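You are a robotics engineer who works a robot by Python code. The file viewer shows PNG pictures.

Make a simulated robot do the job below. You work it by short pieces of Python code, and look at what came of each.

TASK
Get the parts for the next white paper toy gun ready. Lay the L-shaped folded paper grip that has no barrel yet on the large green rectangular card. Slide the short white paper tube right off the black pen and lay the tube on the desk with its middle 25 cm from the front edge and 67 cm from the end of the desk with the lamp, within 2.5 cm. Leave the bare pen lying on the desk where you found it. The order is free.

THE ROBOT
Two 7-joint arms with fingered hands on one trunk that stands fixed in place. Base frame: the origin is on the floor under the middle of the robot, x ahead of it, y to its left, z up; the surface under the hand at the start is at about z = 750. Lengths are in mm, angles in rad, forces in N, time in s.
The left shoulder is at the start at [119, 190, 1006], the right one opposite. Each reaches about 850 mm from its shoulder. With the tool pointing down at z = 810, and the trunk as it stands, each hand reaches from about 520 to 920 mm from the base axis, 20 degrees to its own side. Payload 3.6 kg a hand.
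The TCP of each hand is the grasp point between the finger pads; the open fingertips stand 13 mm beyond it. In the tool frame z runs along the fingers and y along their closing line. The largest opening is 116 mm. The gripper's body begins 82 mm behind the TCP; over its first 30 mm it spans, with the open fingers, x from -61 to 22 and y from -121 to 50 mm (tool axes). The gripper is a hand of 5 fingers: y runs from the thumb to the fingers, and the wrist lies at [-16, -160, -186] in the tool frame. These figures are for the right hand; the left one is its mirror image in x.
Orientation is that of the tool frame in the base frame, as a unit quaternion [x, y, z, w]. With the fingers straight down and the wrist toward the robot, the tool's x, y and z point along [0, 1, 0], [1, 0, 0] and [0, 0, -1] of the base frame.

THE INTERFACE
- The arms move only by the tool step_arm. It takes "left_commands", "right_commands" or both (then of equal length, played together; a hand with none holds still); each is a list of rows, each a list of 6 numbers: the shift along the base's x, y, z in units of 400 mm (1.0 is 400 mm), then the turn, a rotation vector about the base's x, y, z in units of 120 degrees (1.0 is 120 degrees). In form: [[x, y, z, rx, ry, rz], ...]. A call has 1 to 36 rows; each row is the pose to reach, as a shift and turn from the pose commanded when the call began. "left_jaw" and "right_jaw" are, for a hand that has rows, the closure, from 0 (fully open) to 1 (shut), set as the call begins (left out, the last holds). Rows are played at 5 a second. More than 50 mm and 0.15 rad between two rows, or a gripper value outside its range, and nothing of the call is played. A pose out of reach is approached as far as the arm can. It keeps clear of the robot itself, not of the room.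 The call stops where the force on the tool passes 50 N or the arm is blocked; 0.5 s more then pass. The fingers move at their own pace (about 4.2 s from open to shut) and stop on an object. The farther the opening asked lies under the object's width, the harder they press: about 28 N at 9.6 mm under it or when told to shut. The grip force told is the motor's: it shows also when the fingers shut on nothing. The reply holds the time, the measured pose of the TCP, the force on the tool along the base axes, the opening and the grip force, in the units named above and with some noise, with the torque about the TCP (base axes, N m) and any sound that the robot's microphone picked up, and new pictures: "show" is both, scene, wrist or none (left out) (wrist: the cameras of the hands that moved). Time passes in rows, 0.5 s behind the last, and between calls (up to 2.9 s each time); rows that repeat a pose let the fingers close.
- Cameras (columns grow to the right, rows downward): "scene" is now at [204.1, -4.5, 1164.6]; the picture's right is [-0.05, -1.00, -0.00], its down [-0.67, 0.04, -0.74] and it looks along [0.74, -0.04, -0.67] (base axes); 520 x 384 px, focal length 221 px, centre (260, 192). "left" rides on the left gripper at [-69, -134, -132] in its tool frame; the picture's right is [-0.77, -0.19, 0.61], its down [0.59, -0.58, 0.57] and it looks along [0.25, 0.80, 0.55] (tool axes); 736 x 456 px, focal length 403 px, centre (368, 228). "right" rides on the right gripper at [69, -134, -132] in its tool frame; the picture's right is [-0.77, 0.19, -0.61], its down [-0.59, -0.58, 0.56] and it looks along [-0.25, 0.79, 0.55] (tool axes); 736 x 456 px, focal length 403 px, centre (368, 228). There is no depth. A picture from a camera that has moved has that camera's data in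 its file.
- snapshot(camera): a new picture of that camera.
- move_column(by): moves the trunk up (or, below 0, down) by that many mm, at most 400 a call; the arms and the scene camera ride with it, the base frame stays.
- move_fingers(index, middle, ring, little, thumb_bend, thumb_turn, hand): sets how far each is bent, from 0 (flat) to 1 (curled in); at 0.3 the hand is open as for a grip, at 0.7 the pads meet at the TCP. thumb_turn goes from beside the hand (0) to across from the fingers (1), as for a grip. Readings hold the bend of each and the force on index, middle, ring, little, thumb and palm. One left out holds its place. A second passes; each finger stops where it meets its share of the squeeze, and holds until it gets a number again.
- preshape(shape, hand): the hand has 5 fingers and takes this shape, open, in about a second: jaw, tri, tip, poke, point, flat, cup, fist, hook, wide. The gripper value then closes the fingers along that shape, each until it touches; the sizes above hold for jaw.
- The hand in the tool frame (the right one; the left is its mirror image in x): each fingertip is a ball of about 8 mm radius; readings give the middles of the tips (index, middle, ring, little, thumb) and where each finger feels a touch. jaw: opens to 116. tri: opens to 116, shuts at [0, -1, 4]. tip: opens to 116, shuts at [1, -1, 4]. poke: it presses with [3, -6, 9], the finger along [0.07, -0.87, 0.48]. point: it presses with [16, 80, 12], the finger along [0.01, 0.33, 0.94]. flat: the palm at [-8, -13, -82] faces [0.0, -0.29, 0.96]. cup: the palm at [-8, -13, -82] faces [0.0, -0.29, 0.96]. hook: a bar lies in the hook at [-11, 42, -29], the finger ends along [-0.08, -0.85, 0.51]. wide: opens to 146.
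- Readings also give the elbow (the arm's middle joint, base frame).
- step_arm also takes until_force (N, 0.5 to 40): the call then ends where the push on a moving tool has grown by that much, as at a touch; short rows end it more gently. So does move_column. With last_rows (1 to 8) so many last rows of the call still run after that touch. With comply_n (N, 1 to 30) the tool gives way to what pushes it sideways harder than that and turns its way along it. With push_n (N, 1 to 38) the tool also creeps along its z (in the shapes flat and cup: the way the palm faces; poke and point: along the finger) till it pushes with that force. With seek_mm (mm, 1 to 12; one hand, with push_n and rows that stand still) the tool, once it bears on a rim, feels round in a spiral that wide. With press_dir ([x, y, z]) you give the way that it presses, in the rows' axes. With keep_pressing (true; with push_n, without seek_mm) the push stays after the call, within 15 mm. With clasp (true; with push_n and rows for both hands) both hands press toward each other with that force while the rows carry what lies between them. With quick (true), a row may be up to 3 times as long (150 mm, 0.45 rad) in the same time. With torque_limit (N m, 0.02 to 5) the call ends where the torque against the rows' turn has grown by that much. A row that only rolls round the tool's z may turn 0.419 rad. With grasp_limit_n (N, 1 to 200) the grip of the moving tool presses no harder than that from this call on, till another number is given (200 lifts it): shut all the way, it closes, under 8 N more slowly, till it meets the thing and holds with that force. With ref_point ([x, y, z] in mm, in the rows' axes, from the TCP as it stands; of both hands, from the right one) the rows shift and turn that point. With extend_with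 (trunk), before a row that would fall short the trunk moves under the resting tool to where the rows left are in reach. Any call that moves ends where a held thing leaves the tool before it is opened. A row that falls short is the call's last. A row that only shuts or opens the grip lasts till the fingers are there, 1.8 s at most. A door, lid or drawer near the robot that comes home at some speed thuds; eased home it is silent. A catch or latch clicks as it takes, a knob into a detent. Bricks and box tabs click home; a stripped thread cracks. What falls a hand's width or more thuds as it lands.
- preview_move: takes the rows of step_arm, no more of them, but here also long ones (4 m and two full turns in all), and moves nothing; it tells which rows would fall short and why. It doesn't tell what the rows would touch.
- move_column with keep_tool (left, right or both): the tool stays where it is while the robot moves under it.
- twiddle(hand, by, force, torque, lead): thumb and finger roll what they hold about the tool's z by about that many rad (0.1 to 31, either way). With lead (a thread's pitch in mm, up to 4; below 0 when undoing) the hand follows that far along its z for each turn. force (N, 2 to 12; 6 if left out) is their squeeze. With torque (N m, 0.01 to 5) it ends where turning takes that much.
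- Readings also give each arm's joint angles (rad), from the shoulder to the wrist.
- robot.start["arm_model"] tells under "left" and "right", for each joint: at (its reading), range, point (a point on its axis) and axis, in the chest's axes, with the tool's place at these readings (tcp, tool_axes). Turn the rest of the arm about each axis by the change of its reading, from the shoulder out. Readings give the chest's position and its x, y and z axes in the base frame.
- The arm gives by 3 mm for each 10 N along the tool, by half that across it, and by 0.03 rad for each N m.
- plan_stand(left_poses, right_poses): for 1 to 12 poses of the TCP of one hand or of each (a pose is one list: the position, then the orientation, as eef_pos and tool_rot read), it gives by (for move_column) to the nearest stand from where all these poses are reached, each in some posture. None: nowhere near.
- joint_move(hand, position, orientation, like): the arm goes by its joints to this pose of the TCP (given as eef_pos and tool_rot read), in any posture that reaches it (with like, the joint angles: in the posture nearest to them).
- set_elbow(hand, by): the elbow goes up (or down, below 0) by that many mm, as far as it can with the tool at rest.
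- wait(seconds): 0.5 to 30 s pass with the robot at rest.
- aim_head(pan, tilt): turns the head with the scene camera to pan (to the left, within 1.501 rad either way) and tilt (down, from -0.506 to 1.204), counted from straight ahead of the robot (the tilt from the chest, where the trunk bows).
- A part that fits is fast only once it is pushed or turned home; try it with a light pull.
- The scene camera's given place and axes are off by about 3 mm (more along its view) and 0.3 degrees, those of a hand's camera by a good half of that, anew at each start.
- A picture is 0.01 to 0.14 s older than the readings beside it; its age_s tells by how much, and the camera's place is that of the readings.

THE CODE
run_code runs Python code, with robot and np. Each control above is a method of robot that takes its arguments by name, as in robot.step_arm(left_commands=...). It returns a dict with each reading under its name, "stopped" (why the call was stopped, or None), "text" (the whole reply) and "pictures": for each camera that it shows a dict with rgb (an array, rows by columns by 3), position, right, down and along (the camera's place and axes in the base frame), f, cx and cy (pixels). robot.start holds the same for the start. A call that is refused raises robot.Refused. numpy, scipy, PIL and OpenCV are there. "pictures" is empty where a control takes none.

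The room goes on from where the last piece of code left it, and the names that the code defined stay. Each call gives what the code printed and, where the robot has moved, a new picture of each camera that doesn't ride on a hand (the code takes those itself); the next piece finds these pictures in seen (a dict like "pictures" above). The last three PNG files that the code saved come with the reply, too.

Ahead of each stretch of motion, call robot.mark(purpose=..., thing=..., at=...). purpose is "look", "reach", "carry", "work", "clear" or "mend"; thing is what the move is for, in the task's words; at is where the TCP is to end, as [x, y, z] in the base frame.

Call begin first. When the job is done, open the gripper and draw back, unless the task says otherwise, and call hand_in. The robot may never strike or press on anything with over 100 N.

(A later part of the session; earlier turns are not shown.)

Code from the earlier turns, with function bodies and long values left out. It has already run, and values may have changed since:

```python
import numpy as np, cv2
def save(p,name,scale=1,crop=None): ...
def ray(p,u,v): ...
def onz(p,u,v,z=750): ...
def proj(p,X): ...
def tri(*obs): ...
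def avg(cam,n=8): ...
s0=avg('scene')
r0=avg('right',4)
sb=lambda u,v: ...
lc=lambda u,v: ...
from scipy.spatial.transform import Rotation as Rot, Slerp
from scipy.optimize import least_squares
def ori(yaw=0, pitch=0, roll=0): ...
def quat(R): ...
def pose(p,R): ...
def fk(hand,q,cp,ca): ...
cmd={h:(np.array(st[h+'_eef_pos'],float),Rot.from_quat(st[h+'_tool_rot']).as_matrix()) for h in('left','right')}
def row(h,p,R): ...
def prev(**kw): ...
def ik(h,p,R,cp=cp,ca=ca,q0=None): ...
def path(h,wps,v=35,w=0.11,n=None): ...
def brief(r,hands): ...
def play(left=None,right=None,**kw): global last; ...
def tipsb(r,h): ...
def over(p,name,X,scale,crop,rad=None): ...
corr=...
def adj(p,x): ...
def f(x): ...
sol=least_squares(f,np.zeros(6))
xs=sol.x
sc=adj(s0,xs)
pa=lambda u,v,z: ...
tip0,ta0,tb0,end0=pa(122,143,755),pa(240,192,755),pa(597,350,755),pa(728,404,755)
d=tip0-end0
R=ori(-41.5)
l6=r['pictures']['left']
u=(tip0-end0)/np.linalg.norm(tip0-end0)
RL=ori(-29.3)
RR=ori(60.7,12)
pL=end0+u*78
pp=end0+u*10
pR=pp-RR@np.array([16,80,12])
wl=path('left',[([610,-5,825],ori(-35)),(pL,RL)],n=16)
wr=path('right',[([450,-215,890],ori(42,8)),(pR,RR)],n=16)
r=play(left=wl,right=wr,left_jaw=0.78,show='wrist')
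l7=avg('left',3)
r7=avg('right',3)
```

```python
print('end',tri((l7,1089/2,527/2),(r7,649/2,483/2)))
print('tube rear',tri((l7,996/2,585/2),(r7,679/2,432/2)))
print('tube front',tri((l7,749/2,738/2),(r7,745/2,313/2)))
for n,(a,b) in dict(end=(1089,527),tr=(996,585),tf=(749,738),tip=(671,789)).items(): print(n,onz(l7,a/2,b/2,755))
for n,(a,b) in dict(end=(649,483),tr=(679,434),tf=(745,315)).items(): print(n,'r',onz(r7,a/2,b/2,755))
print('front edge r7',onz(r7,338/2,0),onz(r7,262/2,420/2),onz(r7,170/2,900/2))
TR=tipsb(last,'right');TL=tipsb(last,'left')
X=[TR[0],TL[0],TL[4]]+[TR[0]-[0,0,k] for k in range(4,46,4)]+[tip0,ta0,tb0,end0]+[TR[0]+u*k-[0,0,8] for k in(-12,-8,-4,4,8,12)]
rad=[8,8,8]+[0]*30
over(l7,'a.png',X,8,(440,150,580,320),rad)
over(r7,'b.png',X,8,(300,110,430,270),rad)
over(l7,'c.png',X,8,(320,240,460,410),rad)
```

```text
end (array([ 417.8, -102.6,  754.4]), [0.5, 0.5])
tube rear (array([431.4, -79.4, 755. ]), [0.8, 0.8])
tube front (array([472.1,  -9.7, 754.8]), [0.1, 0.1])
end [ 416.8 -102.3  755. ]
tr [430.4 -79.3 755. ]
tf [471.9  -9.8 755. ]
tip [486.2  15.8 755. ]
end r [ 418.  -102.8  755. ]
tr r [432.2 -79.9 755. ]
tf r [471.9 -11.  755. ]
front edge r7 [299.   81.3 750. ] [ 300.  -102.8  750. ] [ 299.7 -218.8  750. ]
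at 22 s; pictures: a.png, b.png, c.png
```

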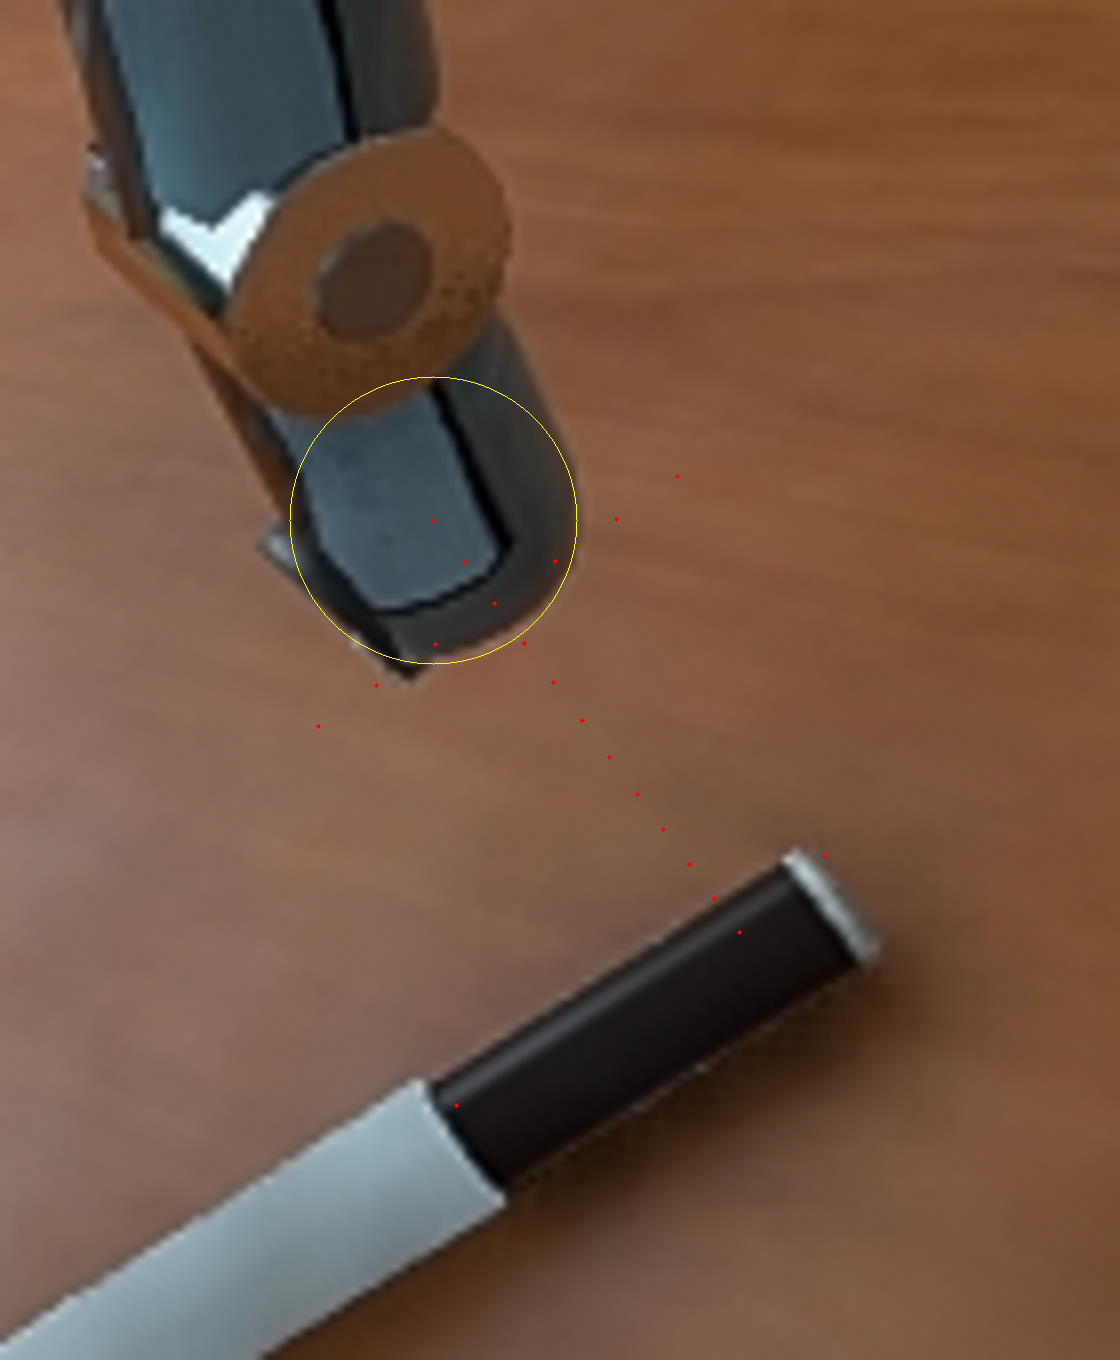

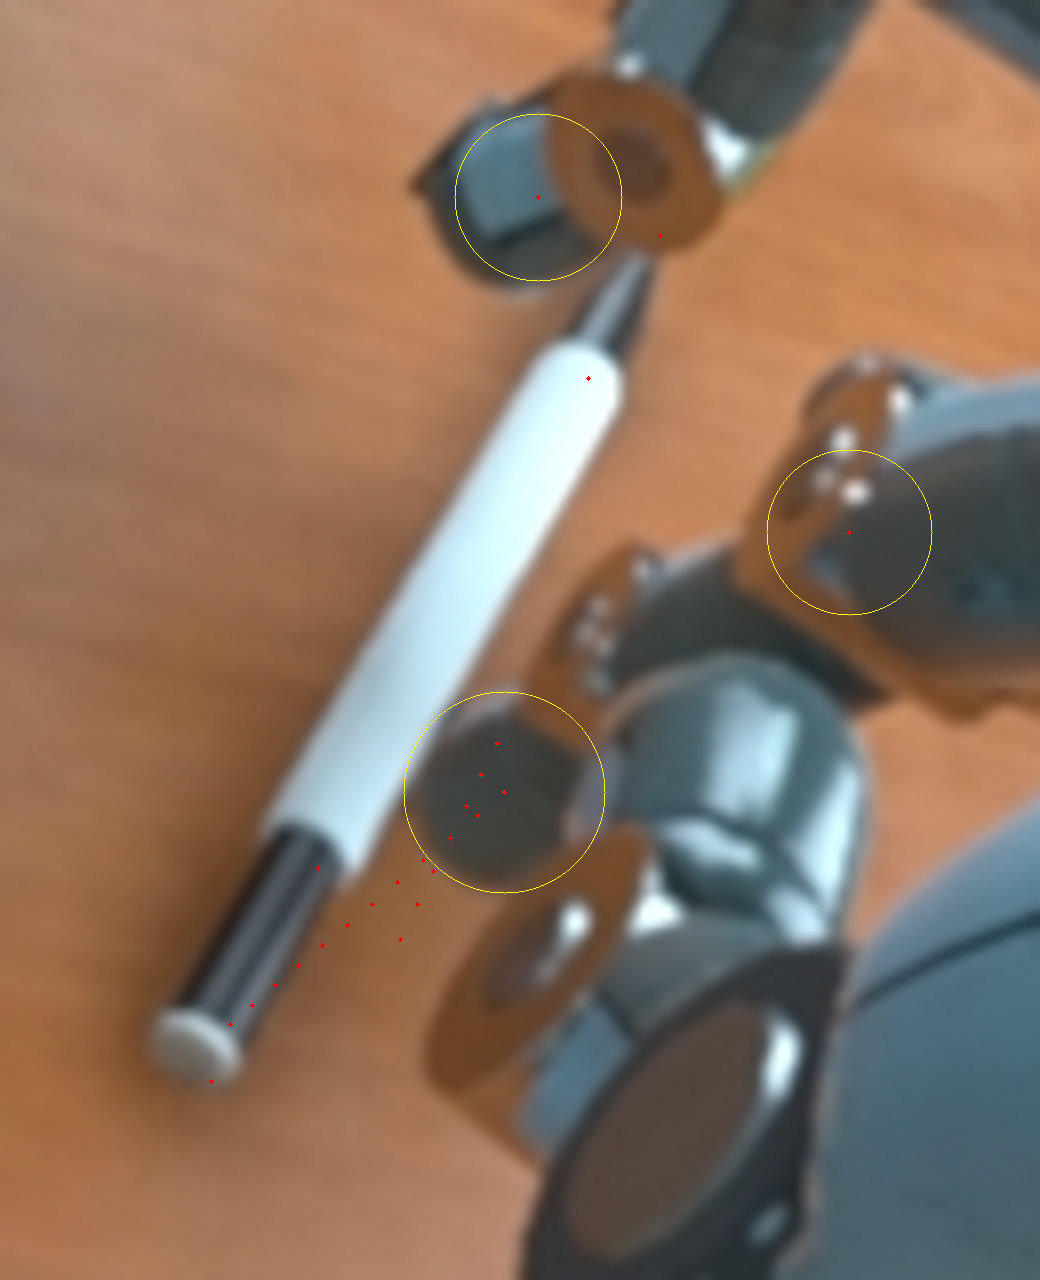

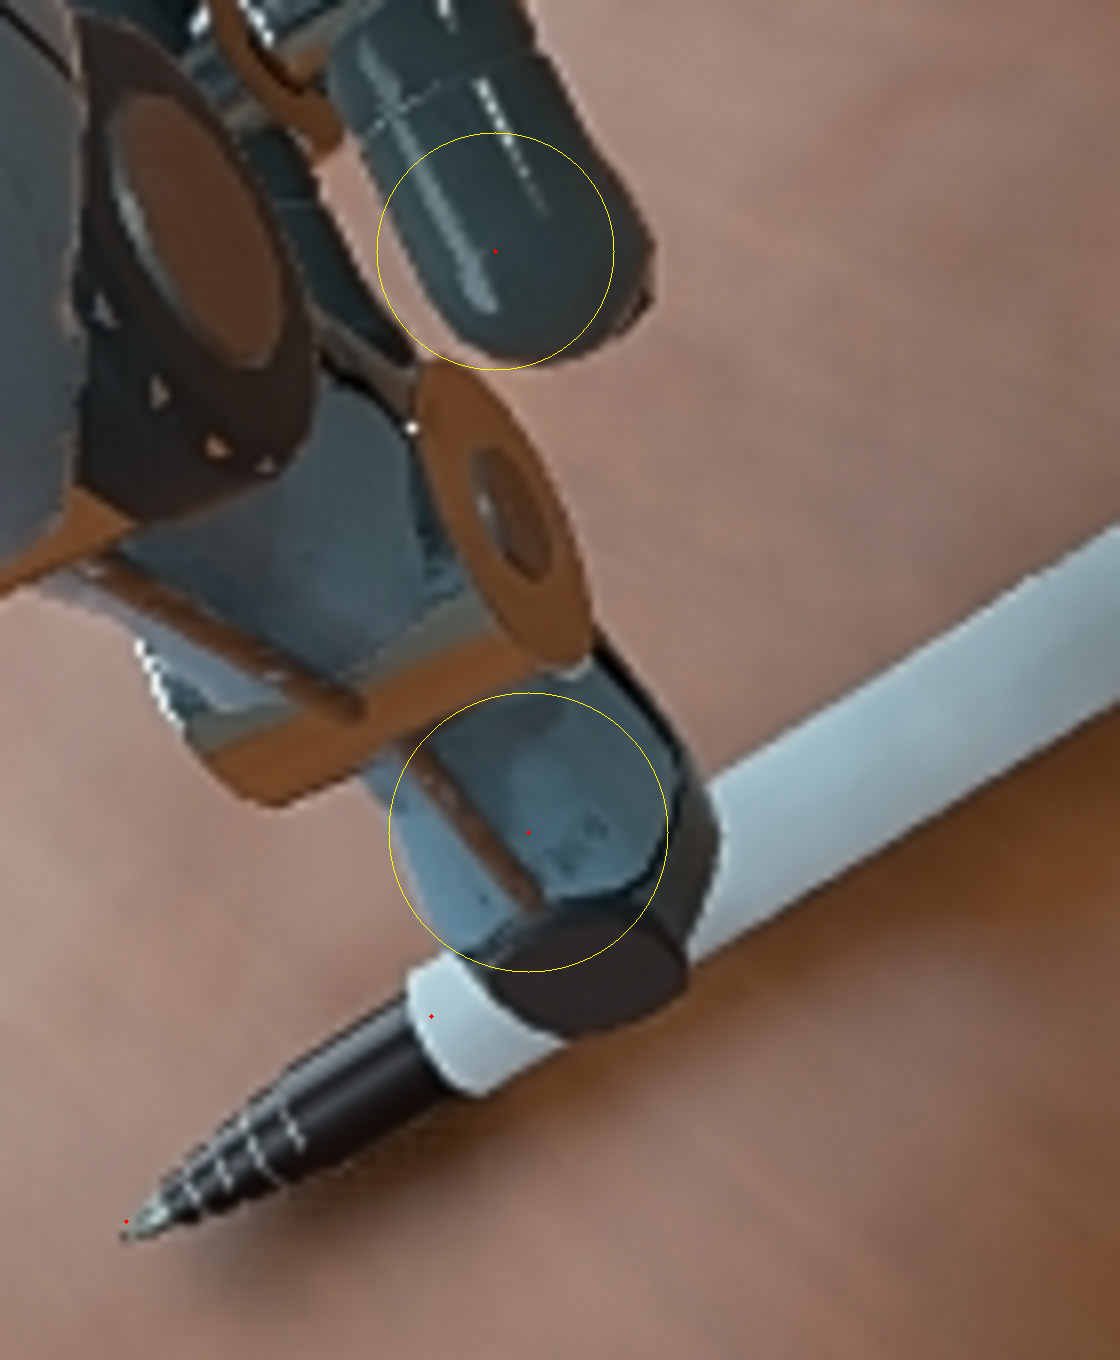

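```python
E=np.array([417.6,-102.6,0]); ang=59.9; u=np.array([np.cos(np.radians(ang)),np.sin(np.radians(ang)),0]); nb=np.array([-u[1],u[0],0]); Z=np.array([0,0,1.])
ab=lambda X:(np.array(X)-E)@np.array([u,nb,Z]).T
RL=ori(ang-90,-2); RR=ori(ang,-3); tipR=np.array([16.3,76.4,3.8])
pL=E+u*78+Z*767
pR=E+u*11.5+Z*771-RR@tipR
wl=path('left',[(pL,RL)],n=6); wr=path('right',[(pR,RR)],n=6)
t=prev(left=wl+[(pL-4*Z,RL),(pL-4*Z+u*125,RL)],right=wr+[(pR-6*Z,RR)]*2); print(t)
if t.startswith('every row'):
    r=play(left=wl,right=wr,show='wrist')
    l8=r['pictures']['left']; r8=r['pictures']['right']
    TR=tipsb(last,'right');TL=tipsb(last,'left'); print(ab(TR[0]),ab(TL[[0,1,4]]))
    X=[TR[0],TL[0],TL[4]]+[TR[0]-[0,0,k] for k in range(4,20,4)]
    over(l8,'a.png',X,5,(320,160,580,380),rad); over(r8,'b.png',X,7,(280,100,440,270),rad)
```

```text
every row is in reach
left fingertips at the last pose, as now bent (base frame): [[533.0, 55.0, 761.0], [542.0, 70.0, 761.0], [508.0, 110.0, 814.0], [510.0, 121.0, 823.0], [501.0, 84.0, 759.0]]
right fingertips at the last pose, as now bent (base frame): [[424.0, -93.0, 765.0], [393.0, -199.0, 818.0], [404.0, -210.0, 823.0], [413.0, -217.0, 829.0], [397.0, -135.0, 803.0]]
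t 23.6 stopped: None
left pos [456.7, -34.9, 767.3] ypr [-30.2  -1.7   0.1] F [0.5, -0.3, 0.0] open 25.1 gf 0.0 [0.0, 0.1, 0.0, 0.0, 0.0, 0.0]
  tips [[-9.3, 21.6, 3.6], [8.8, 20.8, 3.7], [26.0, -25.7, -50.7], [37.4, -28.5, -60.5], [0.0, -20.5, 3.8]] q [1.093, 0.752, -0.965, 2.505, 0.398, -1.583, 1.108]
  tips base [[470.8, -53.8, 764.4], [479.2, -37.8, 764.2], [446.2, 1.2, 817.2], [449.2, 12.6, 826.9], [439.1, -24.7, 762.9]]
right pos [398.8, -167.8, 770.2] ypr [59.7 -3.  -0. ] F [-0.3, 0.2, 0.9] open 108.0 gf 0.1 [0.1, 0.0, 0.1, 0.0, 0.1, 0.0]
  tips [[16.3, 76.4, 3.8], [-10.3, -26.8, -53.9], [-24.9, -30.7, -59.6], [-37.4, -32.4, -66.0], [17.8, 29.3, -37.9]] q [0.042, 1.037, 0.286, 2.426, 1.55, -1.133, -0.396]
  tips base [[423.3, -93.5, 770.4], [392.8, -198.5, 822.6], [403.3, -209.5, 828.1], [413.0, -217.5, 834.4], [397.2, -135.2, 809.6]]
   left joints allow a turn about the tool's z of [4.014, -0.349]
   right joints allow a turn about the tool's z of [0.0, -4.014]
[ 10.7  -0.4 770.4] [[ 68.9 -21.6 764.4]
 [ 87.  -20.8 764.2]
 [ 78.2  20.5 762.9]]
at 24 s; pictures: scene, a.png, b.png
```

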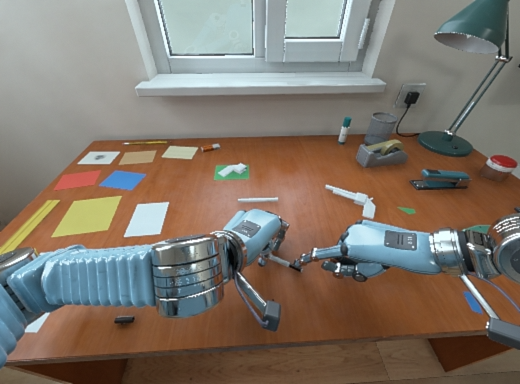

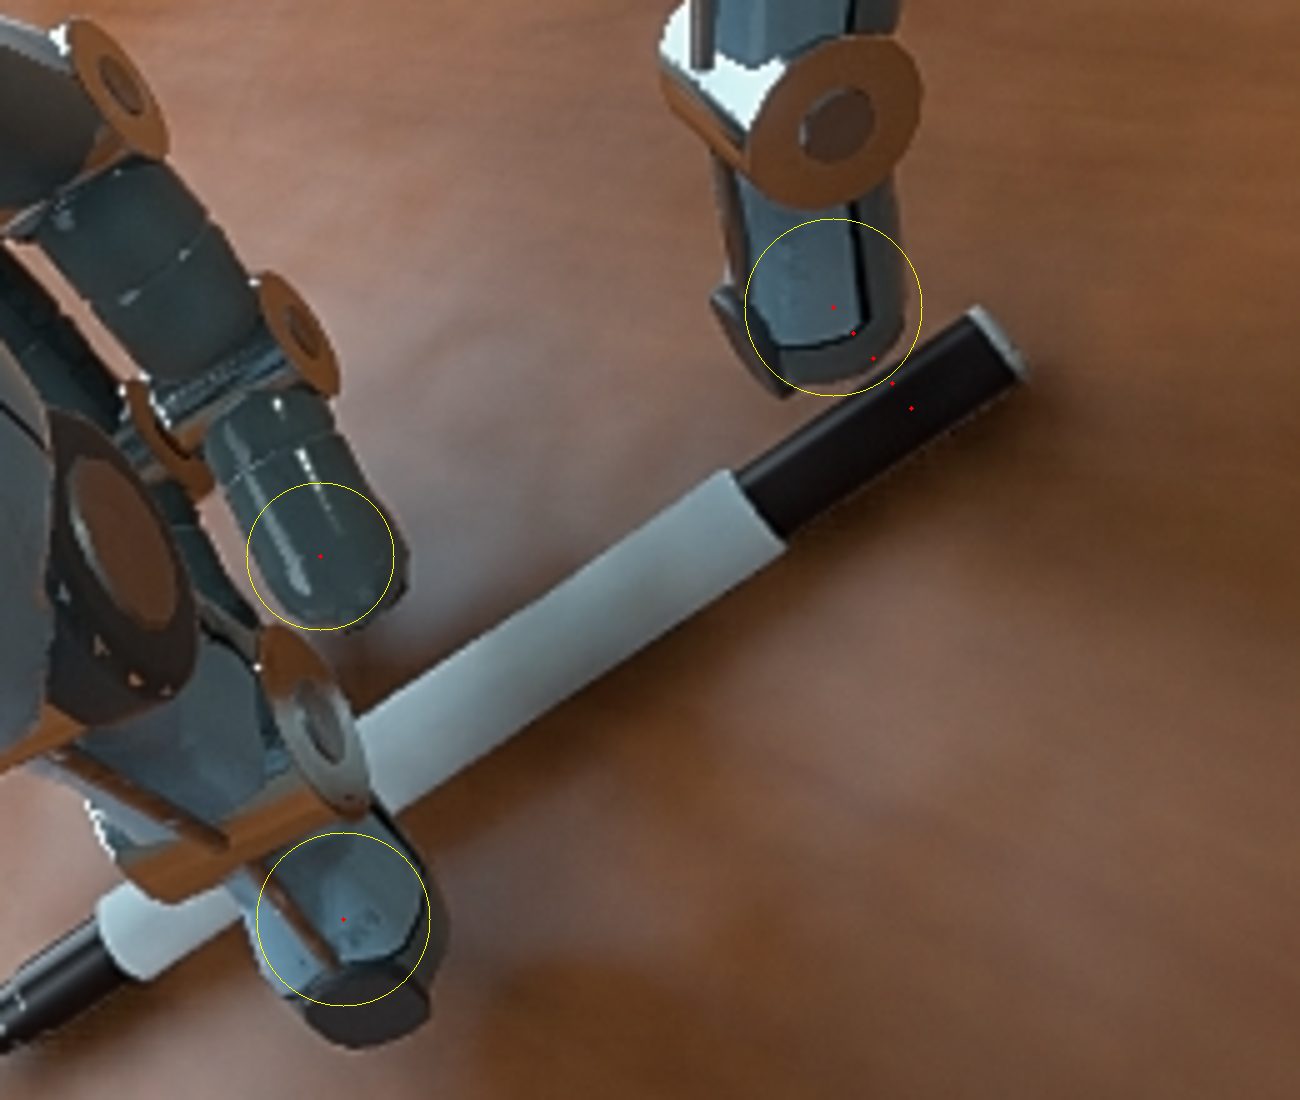

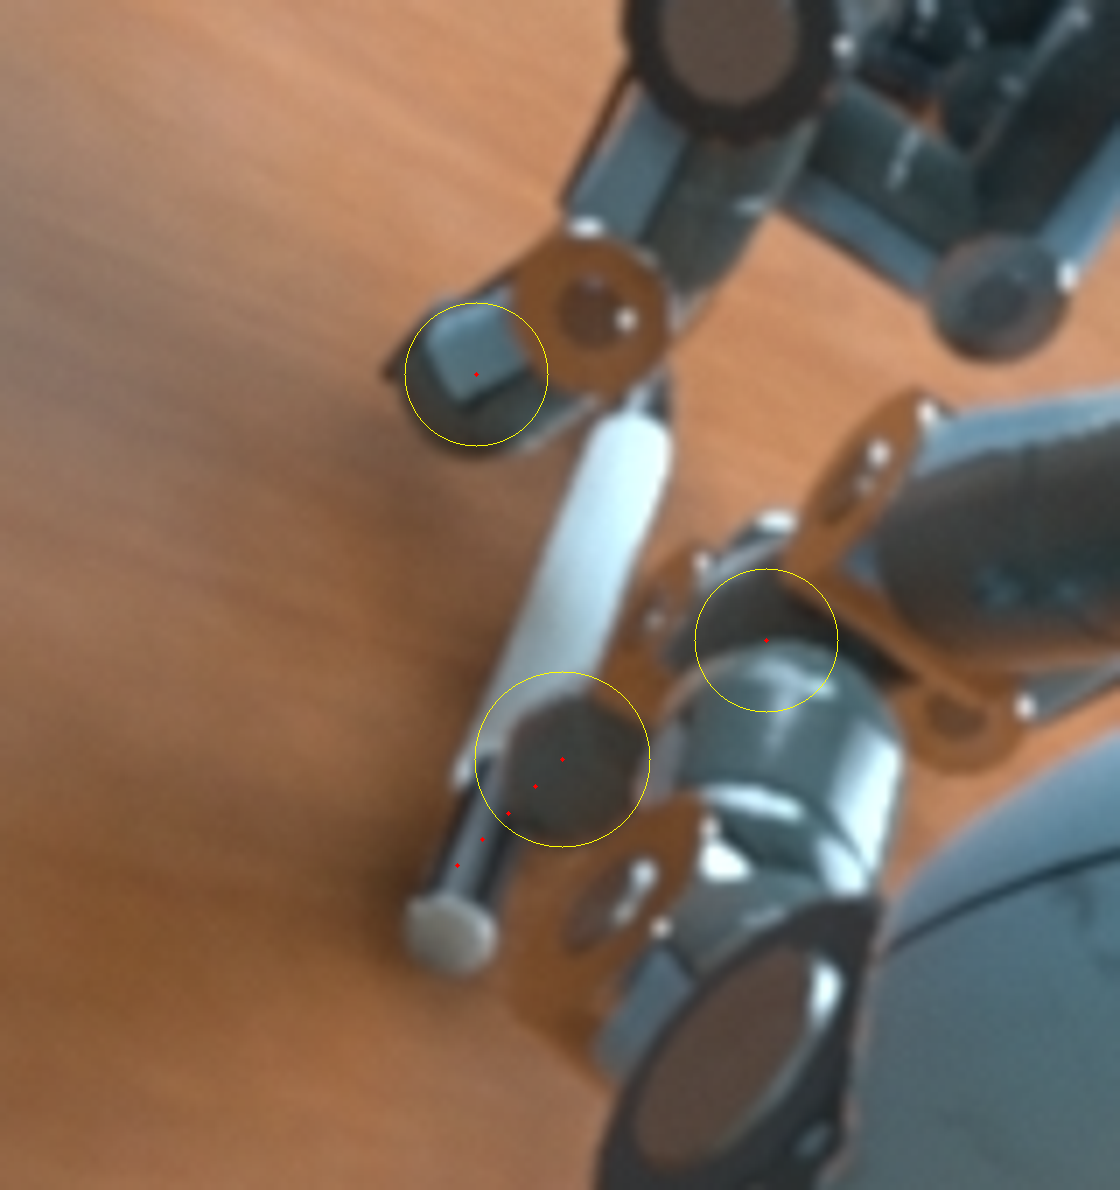

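```python
p=cmd['right'][0]+nb*0.8-u*0.7-Z*2
robot.mark(purpose='work',thing='black pen',at=[float(x) for x in p-Z*3])
r=play(right=[(p,RR)]*8,push_n=6,press_dir=[0,0,-1],keep_pressing=True,show='wrist')
def views():
    global lw,rw
    lw=robot.snapshot(camera='left')['pictures']['left']; rw=robot.snapshot(camera='right')['pictures']['right']
    TR=tipsb(last,'right');TL=tipsb(last,'left'); print('R tip ab',ab(TR[0]),'L tips ab',ab(TL[[0,1,4]]).round(1).tolist())
    save(lw,'a.png',3,(280,60,736,420)); save(rw,'b.png',6,(280,70,460,270))
views()
```

```text
t 25.7 stopped: None
right pos [398.1, -167.4, 761.5] ypr [59.8 -3.7  0. ] F [-0.5, -0.2, 4.4] open 0.0 gf 0.1 [4.5, 0.1, 0.0, 0.1, 0.0, 0.0]
  tips [[15.0, 77.5, 3.7], [-10.3, -26.8, -53.9], [-24.9, -30.7, -59.6], [-37.4, -32.4, -66.0], [17.8, 29.3, -37.9]] q [0.019, 1.014, 0.272, 2.416, 1.539, -1.117, -0.433]
  tips base [[424.1, -92.8, 762.8], [391.9, -198.7, 813.6], [402.4, -209.7, 819.0], [412.1, -217.8, 825.3], [396.2, -135.3, 801.2]]
   left_mean force [0.17, 0.06, 0.02]
   right_mean force [-0.5, -0.76, 3.46]
   right_still pressing with 6
   right_touch [[14.5, 78.4, 8.6], None, None, None, None]
   right joints allow a turn about the tool's z of [0.175, -4.014]
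R tip ab [ 11.8  -0.7 762.8] L tips ab [[68.8, -21.5, 764.7], [86.9, -20.7, 764.5], [78.2, 20.6, 763.2]]
at 26 s; pictures: scene, a.png, b.png
```

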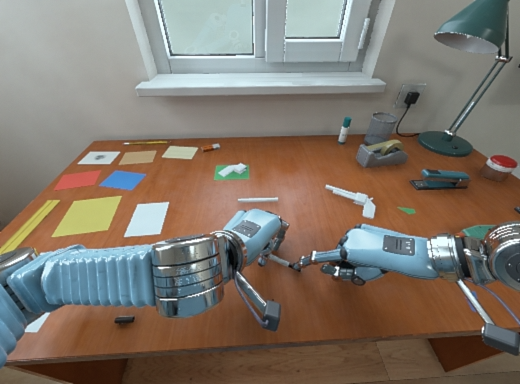

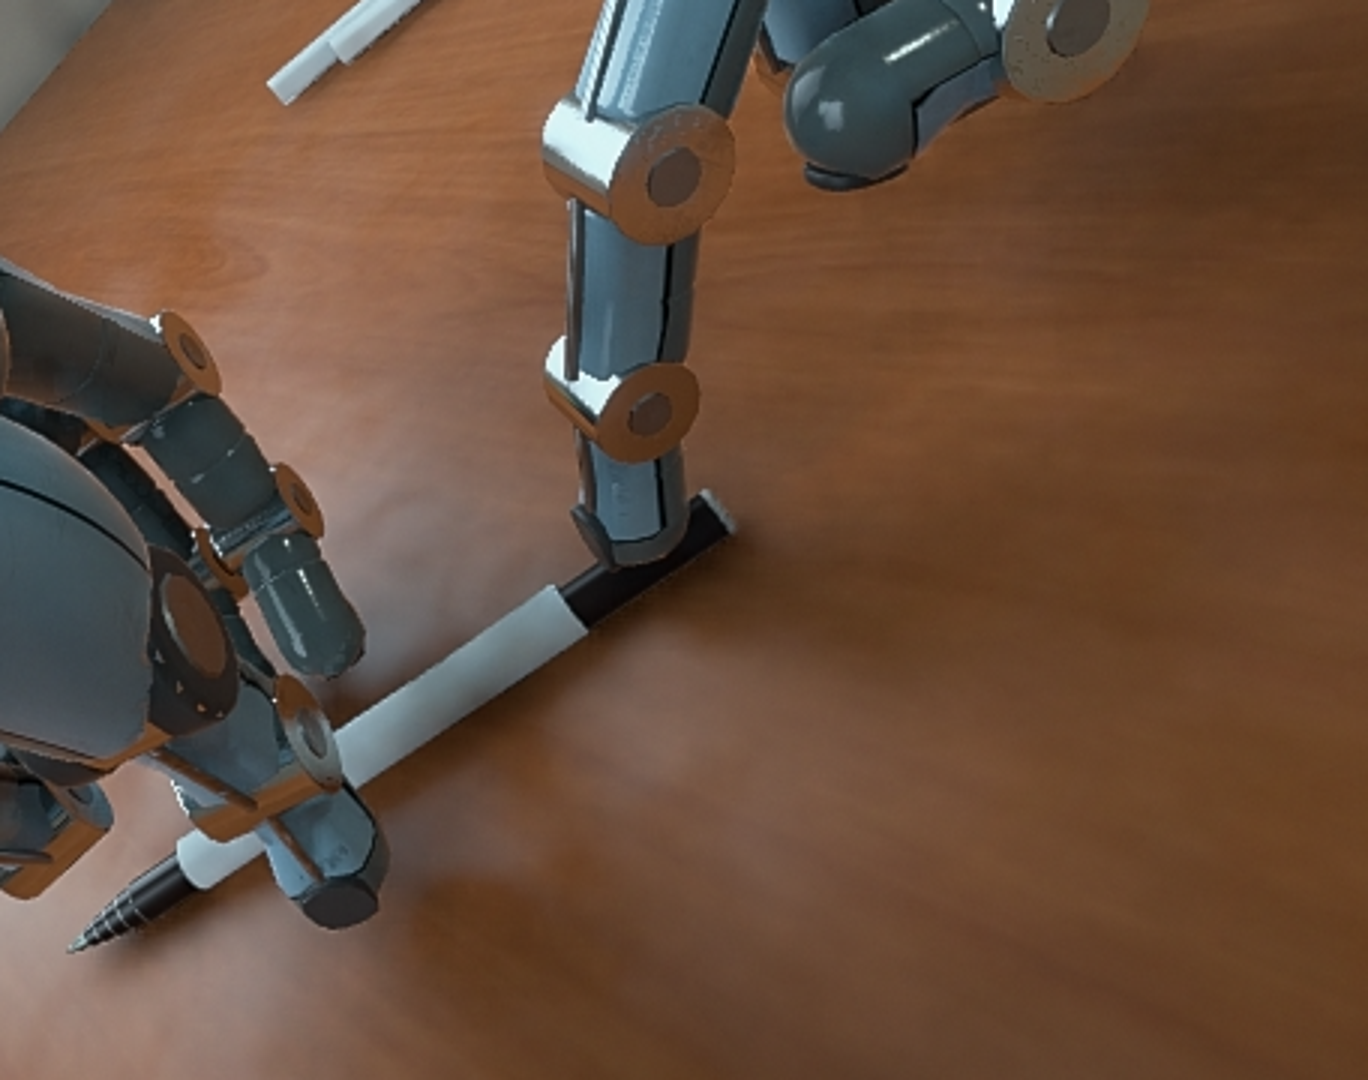

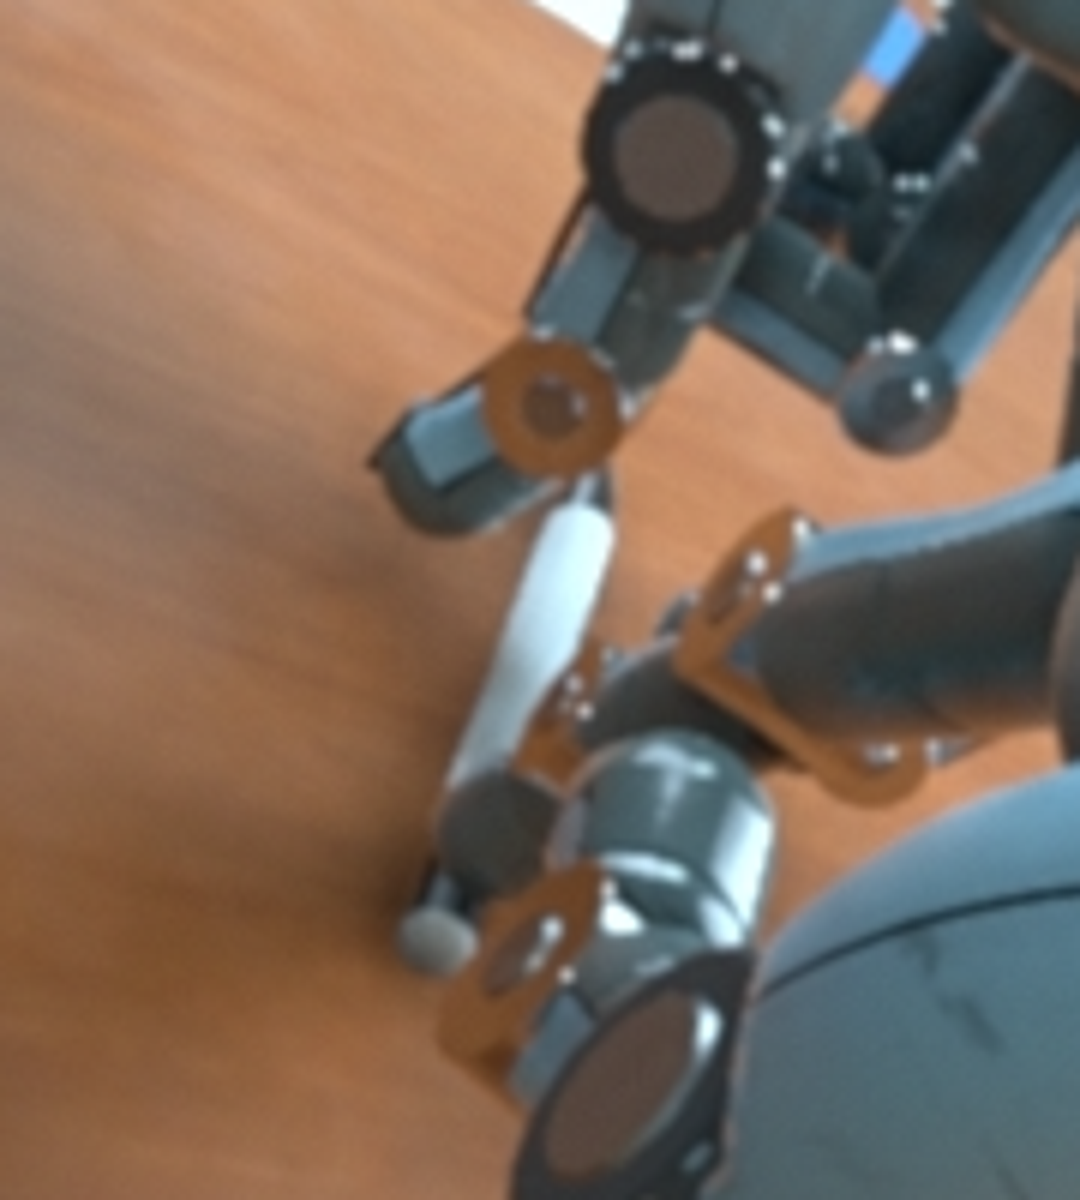

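```python
pg=E+u*78+nb*0.3
robot.mark(purpose='reach',thing='short white paper tube',at=[float(pg[0]),float(pg[1]),762.5])
r=play(left=[(pg+Z*z,RL) for z in(765,764,763,762.2,761.5,760.8)],until_force=1.5)
zc=r['left_eef_pos'][2]; print(zc)
if r['stopped']: cmd['left']=(pg+Z*zc,RL)
views()
```

```text
t 27.7 stopped: None
left pos [455.8, -34.6, 761.8] ypr [-30.1  -2.   -0.4] F [0.2, -0.2, 1.1] open 25.1 gf 0.1 [0.2, 0.1, 0.1, 0.0, 0.6, 0.0]
  tips [[-9.3, 21.6, 3.6], [8.8, 20.8, 3.7], [26.0, -25.7, -50.7], [37.4, -28.5, -60.5], [0.0, -20.5, 3.8]] q [1.072, 0.759, -0.972, 2.503, 0.375, -1.56, 1.108]
  tips base [[469.9, -53.6, 759.0], [478.3, -37.5, 758.8], [445.2, 2.0, 811.4], [448.3, 13.5, 821.0], [438.2, -24.4, 757.3]]
   left_touch [None, None, None, None, [0.1, -21.4, 11.8]]
   right_still pressing with 6
   right_touch [[15.1, 76.5, 8.9], None, None, None, None]
   left joints allow a turn about the tool's z of [4.014, -0.349]
761.8
R tip ab [ 11.8  -0.7 764.1] L tips ab [[68.7, -20.7, 759.0], [86.8, -19.9, 758.8], [78.0, 21.4, 757.3]]
at 28 s; pictures: scene, a.png, b.png
```

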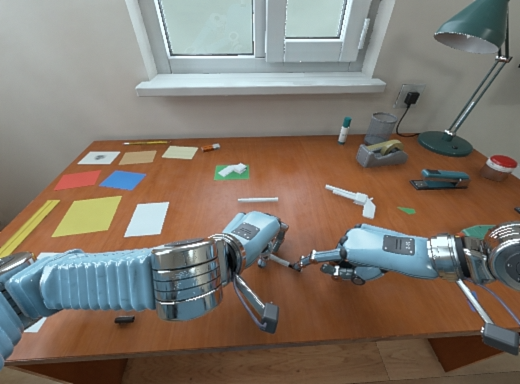

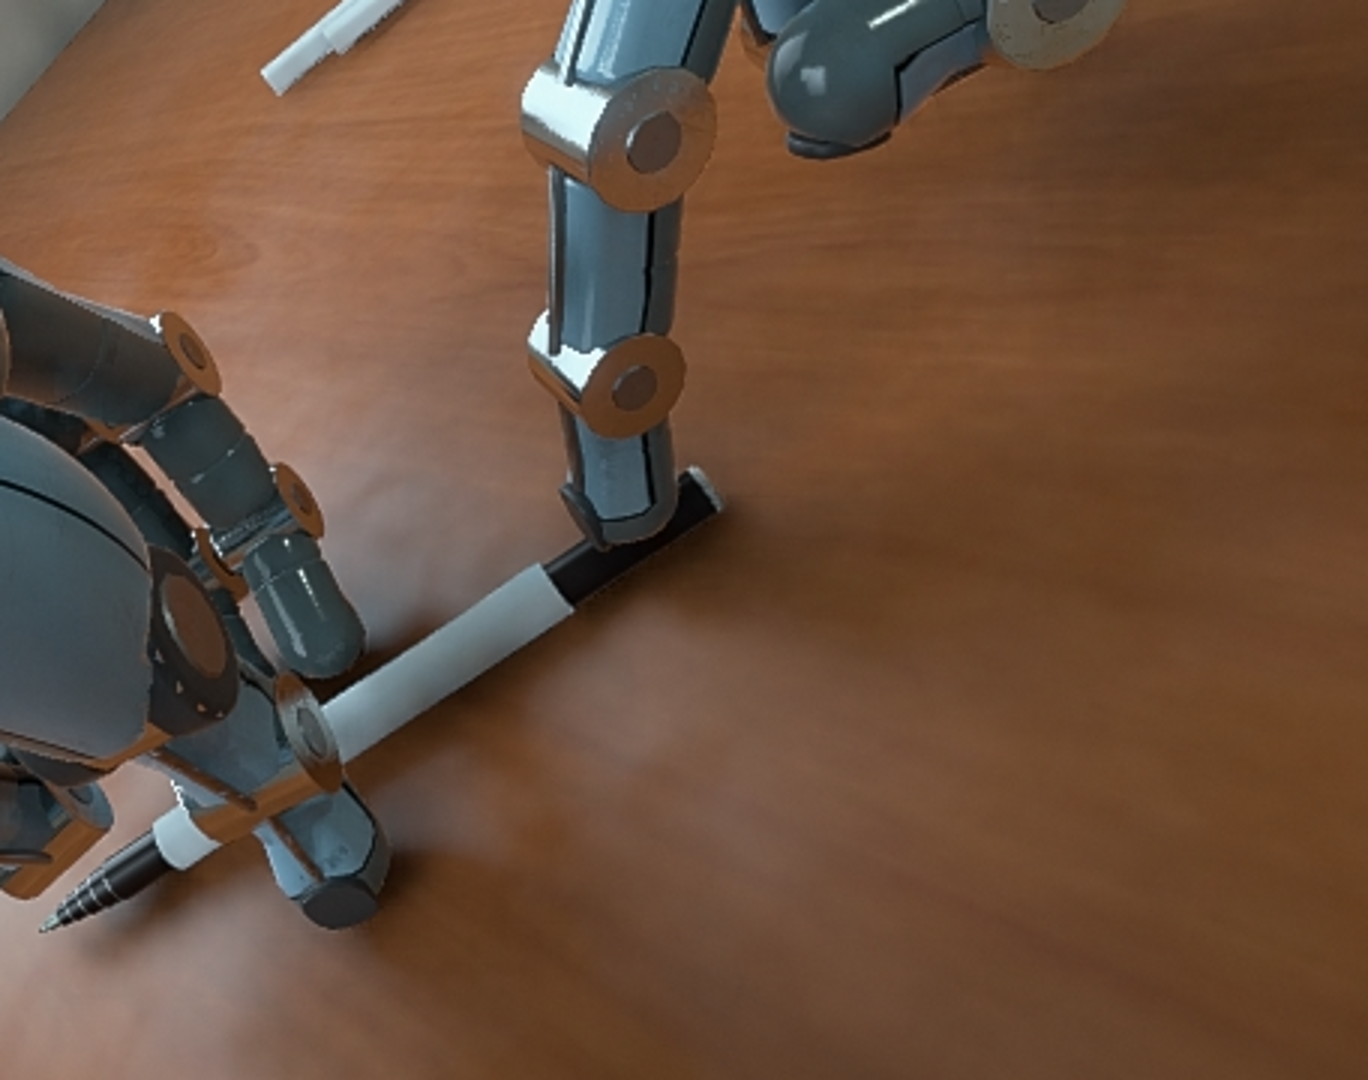

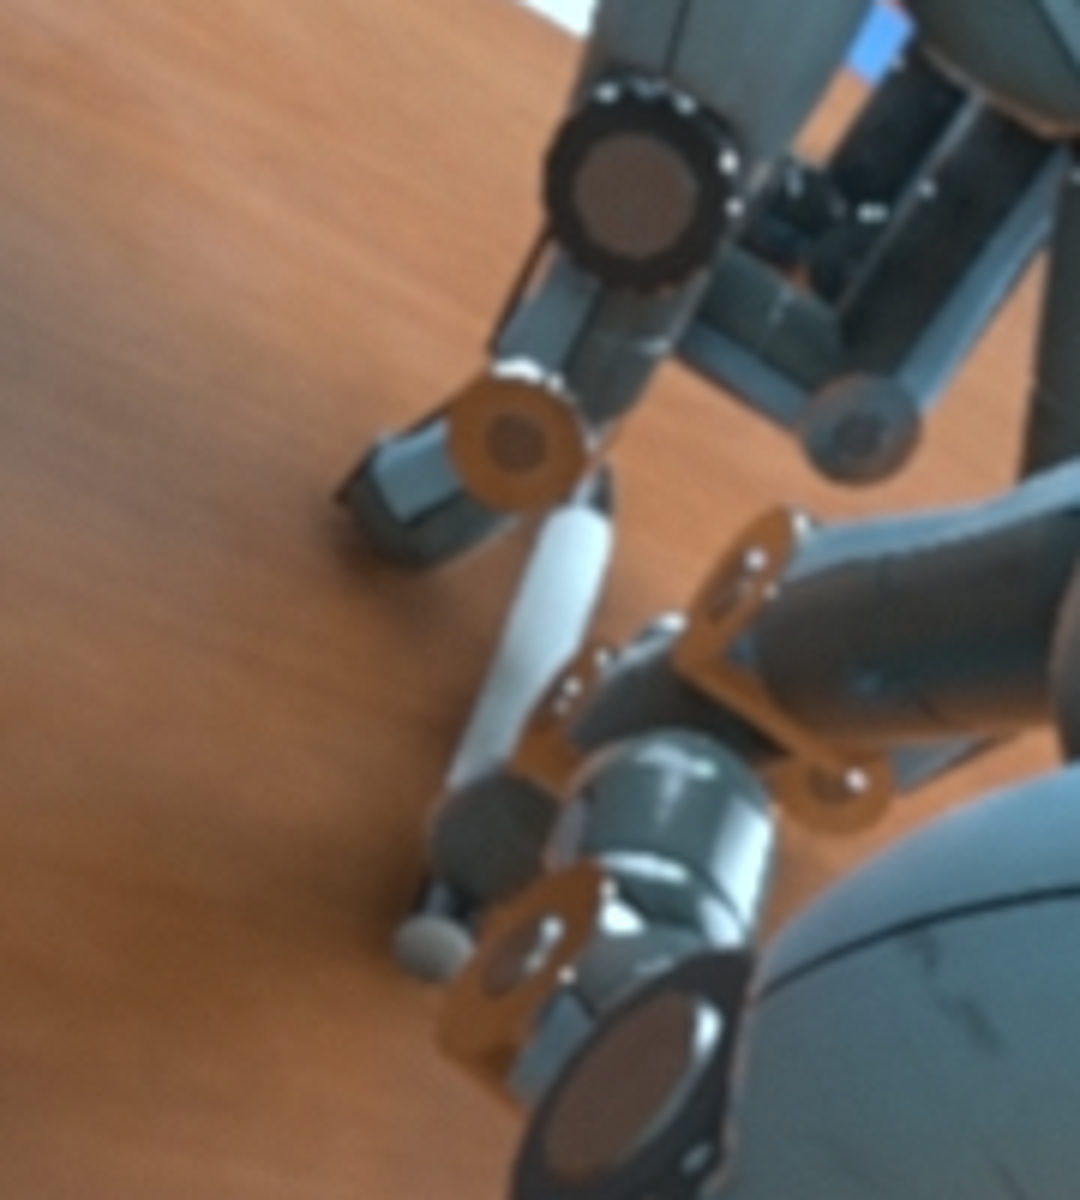

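```python
r=play(left=[(pg+Z*761.8,RL)]*8,left_jaw=1.0,grasp_limit_n=5)
brief(r,['right'])
views()
```

```text
t 29.8 stopped: None
left pos [455.1, -34.6, 764.8] ypr [-30.2  -2.   -0.4] F [0.5, 0.1, 3.9] open 5.2 gf 5.3 [2.3, 1.8, 0.0, 0.0, 5.7, 0.0]
  tips [[-9.0, 7.4, 4.9], [9.4, 6.1, 4.5], [26.5, -27.3, -59.7], [36.6, -29.1, -67.8], [0.6, -12.8, 4.6]] q [1.075, 0.759, -0.97, 2.503, 0.38, -1.564, 1.108]
  tips base [[457.1, -46.2, 760.2], [465.2, -29.7, 760.5], [443.3, 3.4, 823.3], [446.6, 13.3, 831.3], [444.5, -27.7, 759.7]]
   left_mean force [-0.56, 0.46, 3.06]
   left_touch [[-10.3, 1.8, 6.7], [10.4, 0.3, 5.4], None, None, [-0.8, -9.9, 9.3]]
   right_mean force [-0.08, 0.07, 6.34]
   right_still pressing with 6
   right_touch [[15.0, 77.2, 10.9], None, None, None, None]
   left joints allow a turn about the tool's z of [4.014, -0.349]
   heard snap
t 29.8 stopped: None
right pos [398.8, -166.7, 763.5] ypr [59.6 -4.   0.1] F [-1.0, -2.0, 6.9] open 0.0 gf 0.0 [6.7, 0.0, 0.1, 0.0, 0.0, 0.1]
  tips [[16.3, 78.0, 5.3], [-10.3, -26.8, -53.9], [-24.9, -30.7, -59.6], [-37.4, -32.4, -66.0], [17.8, 29.3, -37.9]] q [0.016, 1.011, 0.274, 2.416, 1.541, -1.114, -0.438]
  tips base [[424.3, -91.0, 763.7], [392.4, -198.3, 815.4], [402.8, -209.4, 820.8], [412.5, -217.6, 827.0], [397.0, -134.8, 803.4]]
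   left_mean force [-0.56, 0.46, 3.06]
   left_touch [[-10.3, 1.8, 6.7], [10.4, 0.3, 5.4], None, None, [-0.8, -9.9, 9.3]]
   right_mean force [-0.08, 0.07, 6.34]
   right_still pressing with 6
   right_touch [[15.0, 77.2, 10.9], None, None, None, None]
   left joints allow a turn about the tool's z of [4.014, -0.349]
   heard snap
R tip ab [ 13.4   0.  763.7] L tips ab [[68.6, -5.9, 760.2], [87.0, -4.6, 760.5], [78.2, 14.3, 759.7]]
at 30 s; pictures: scene, a.png, b.png
```

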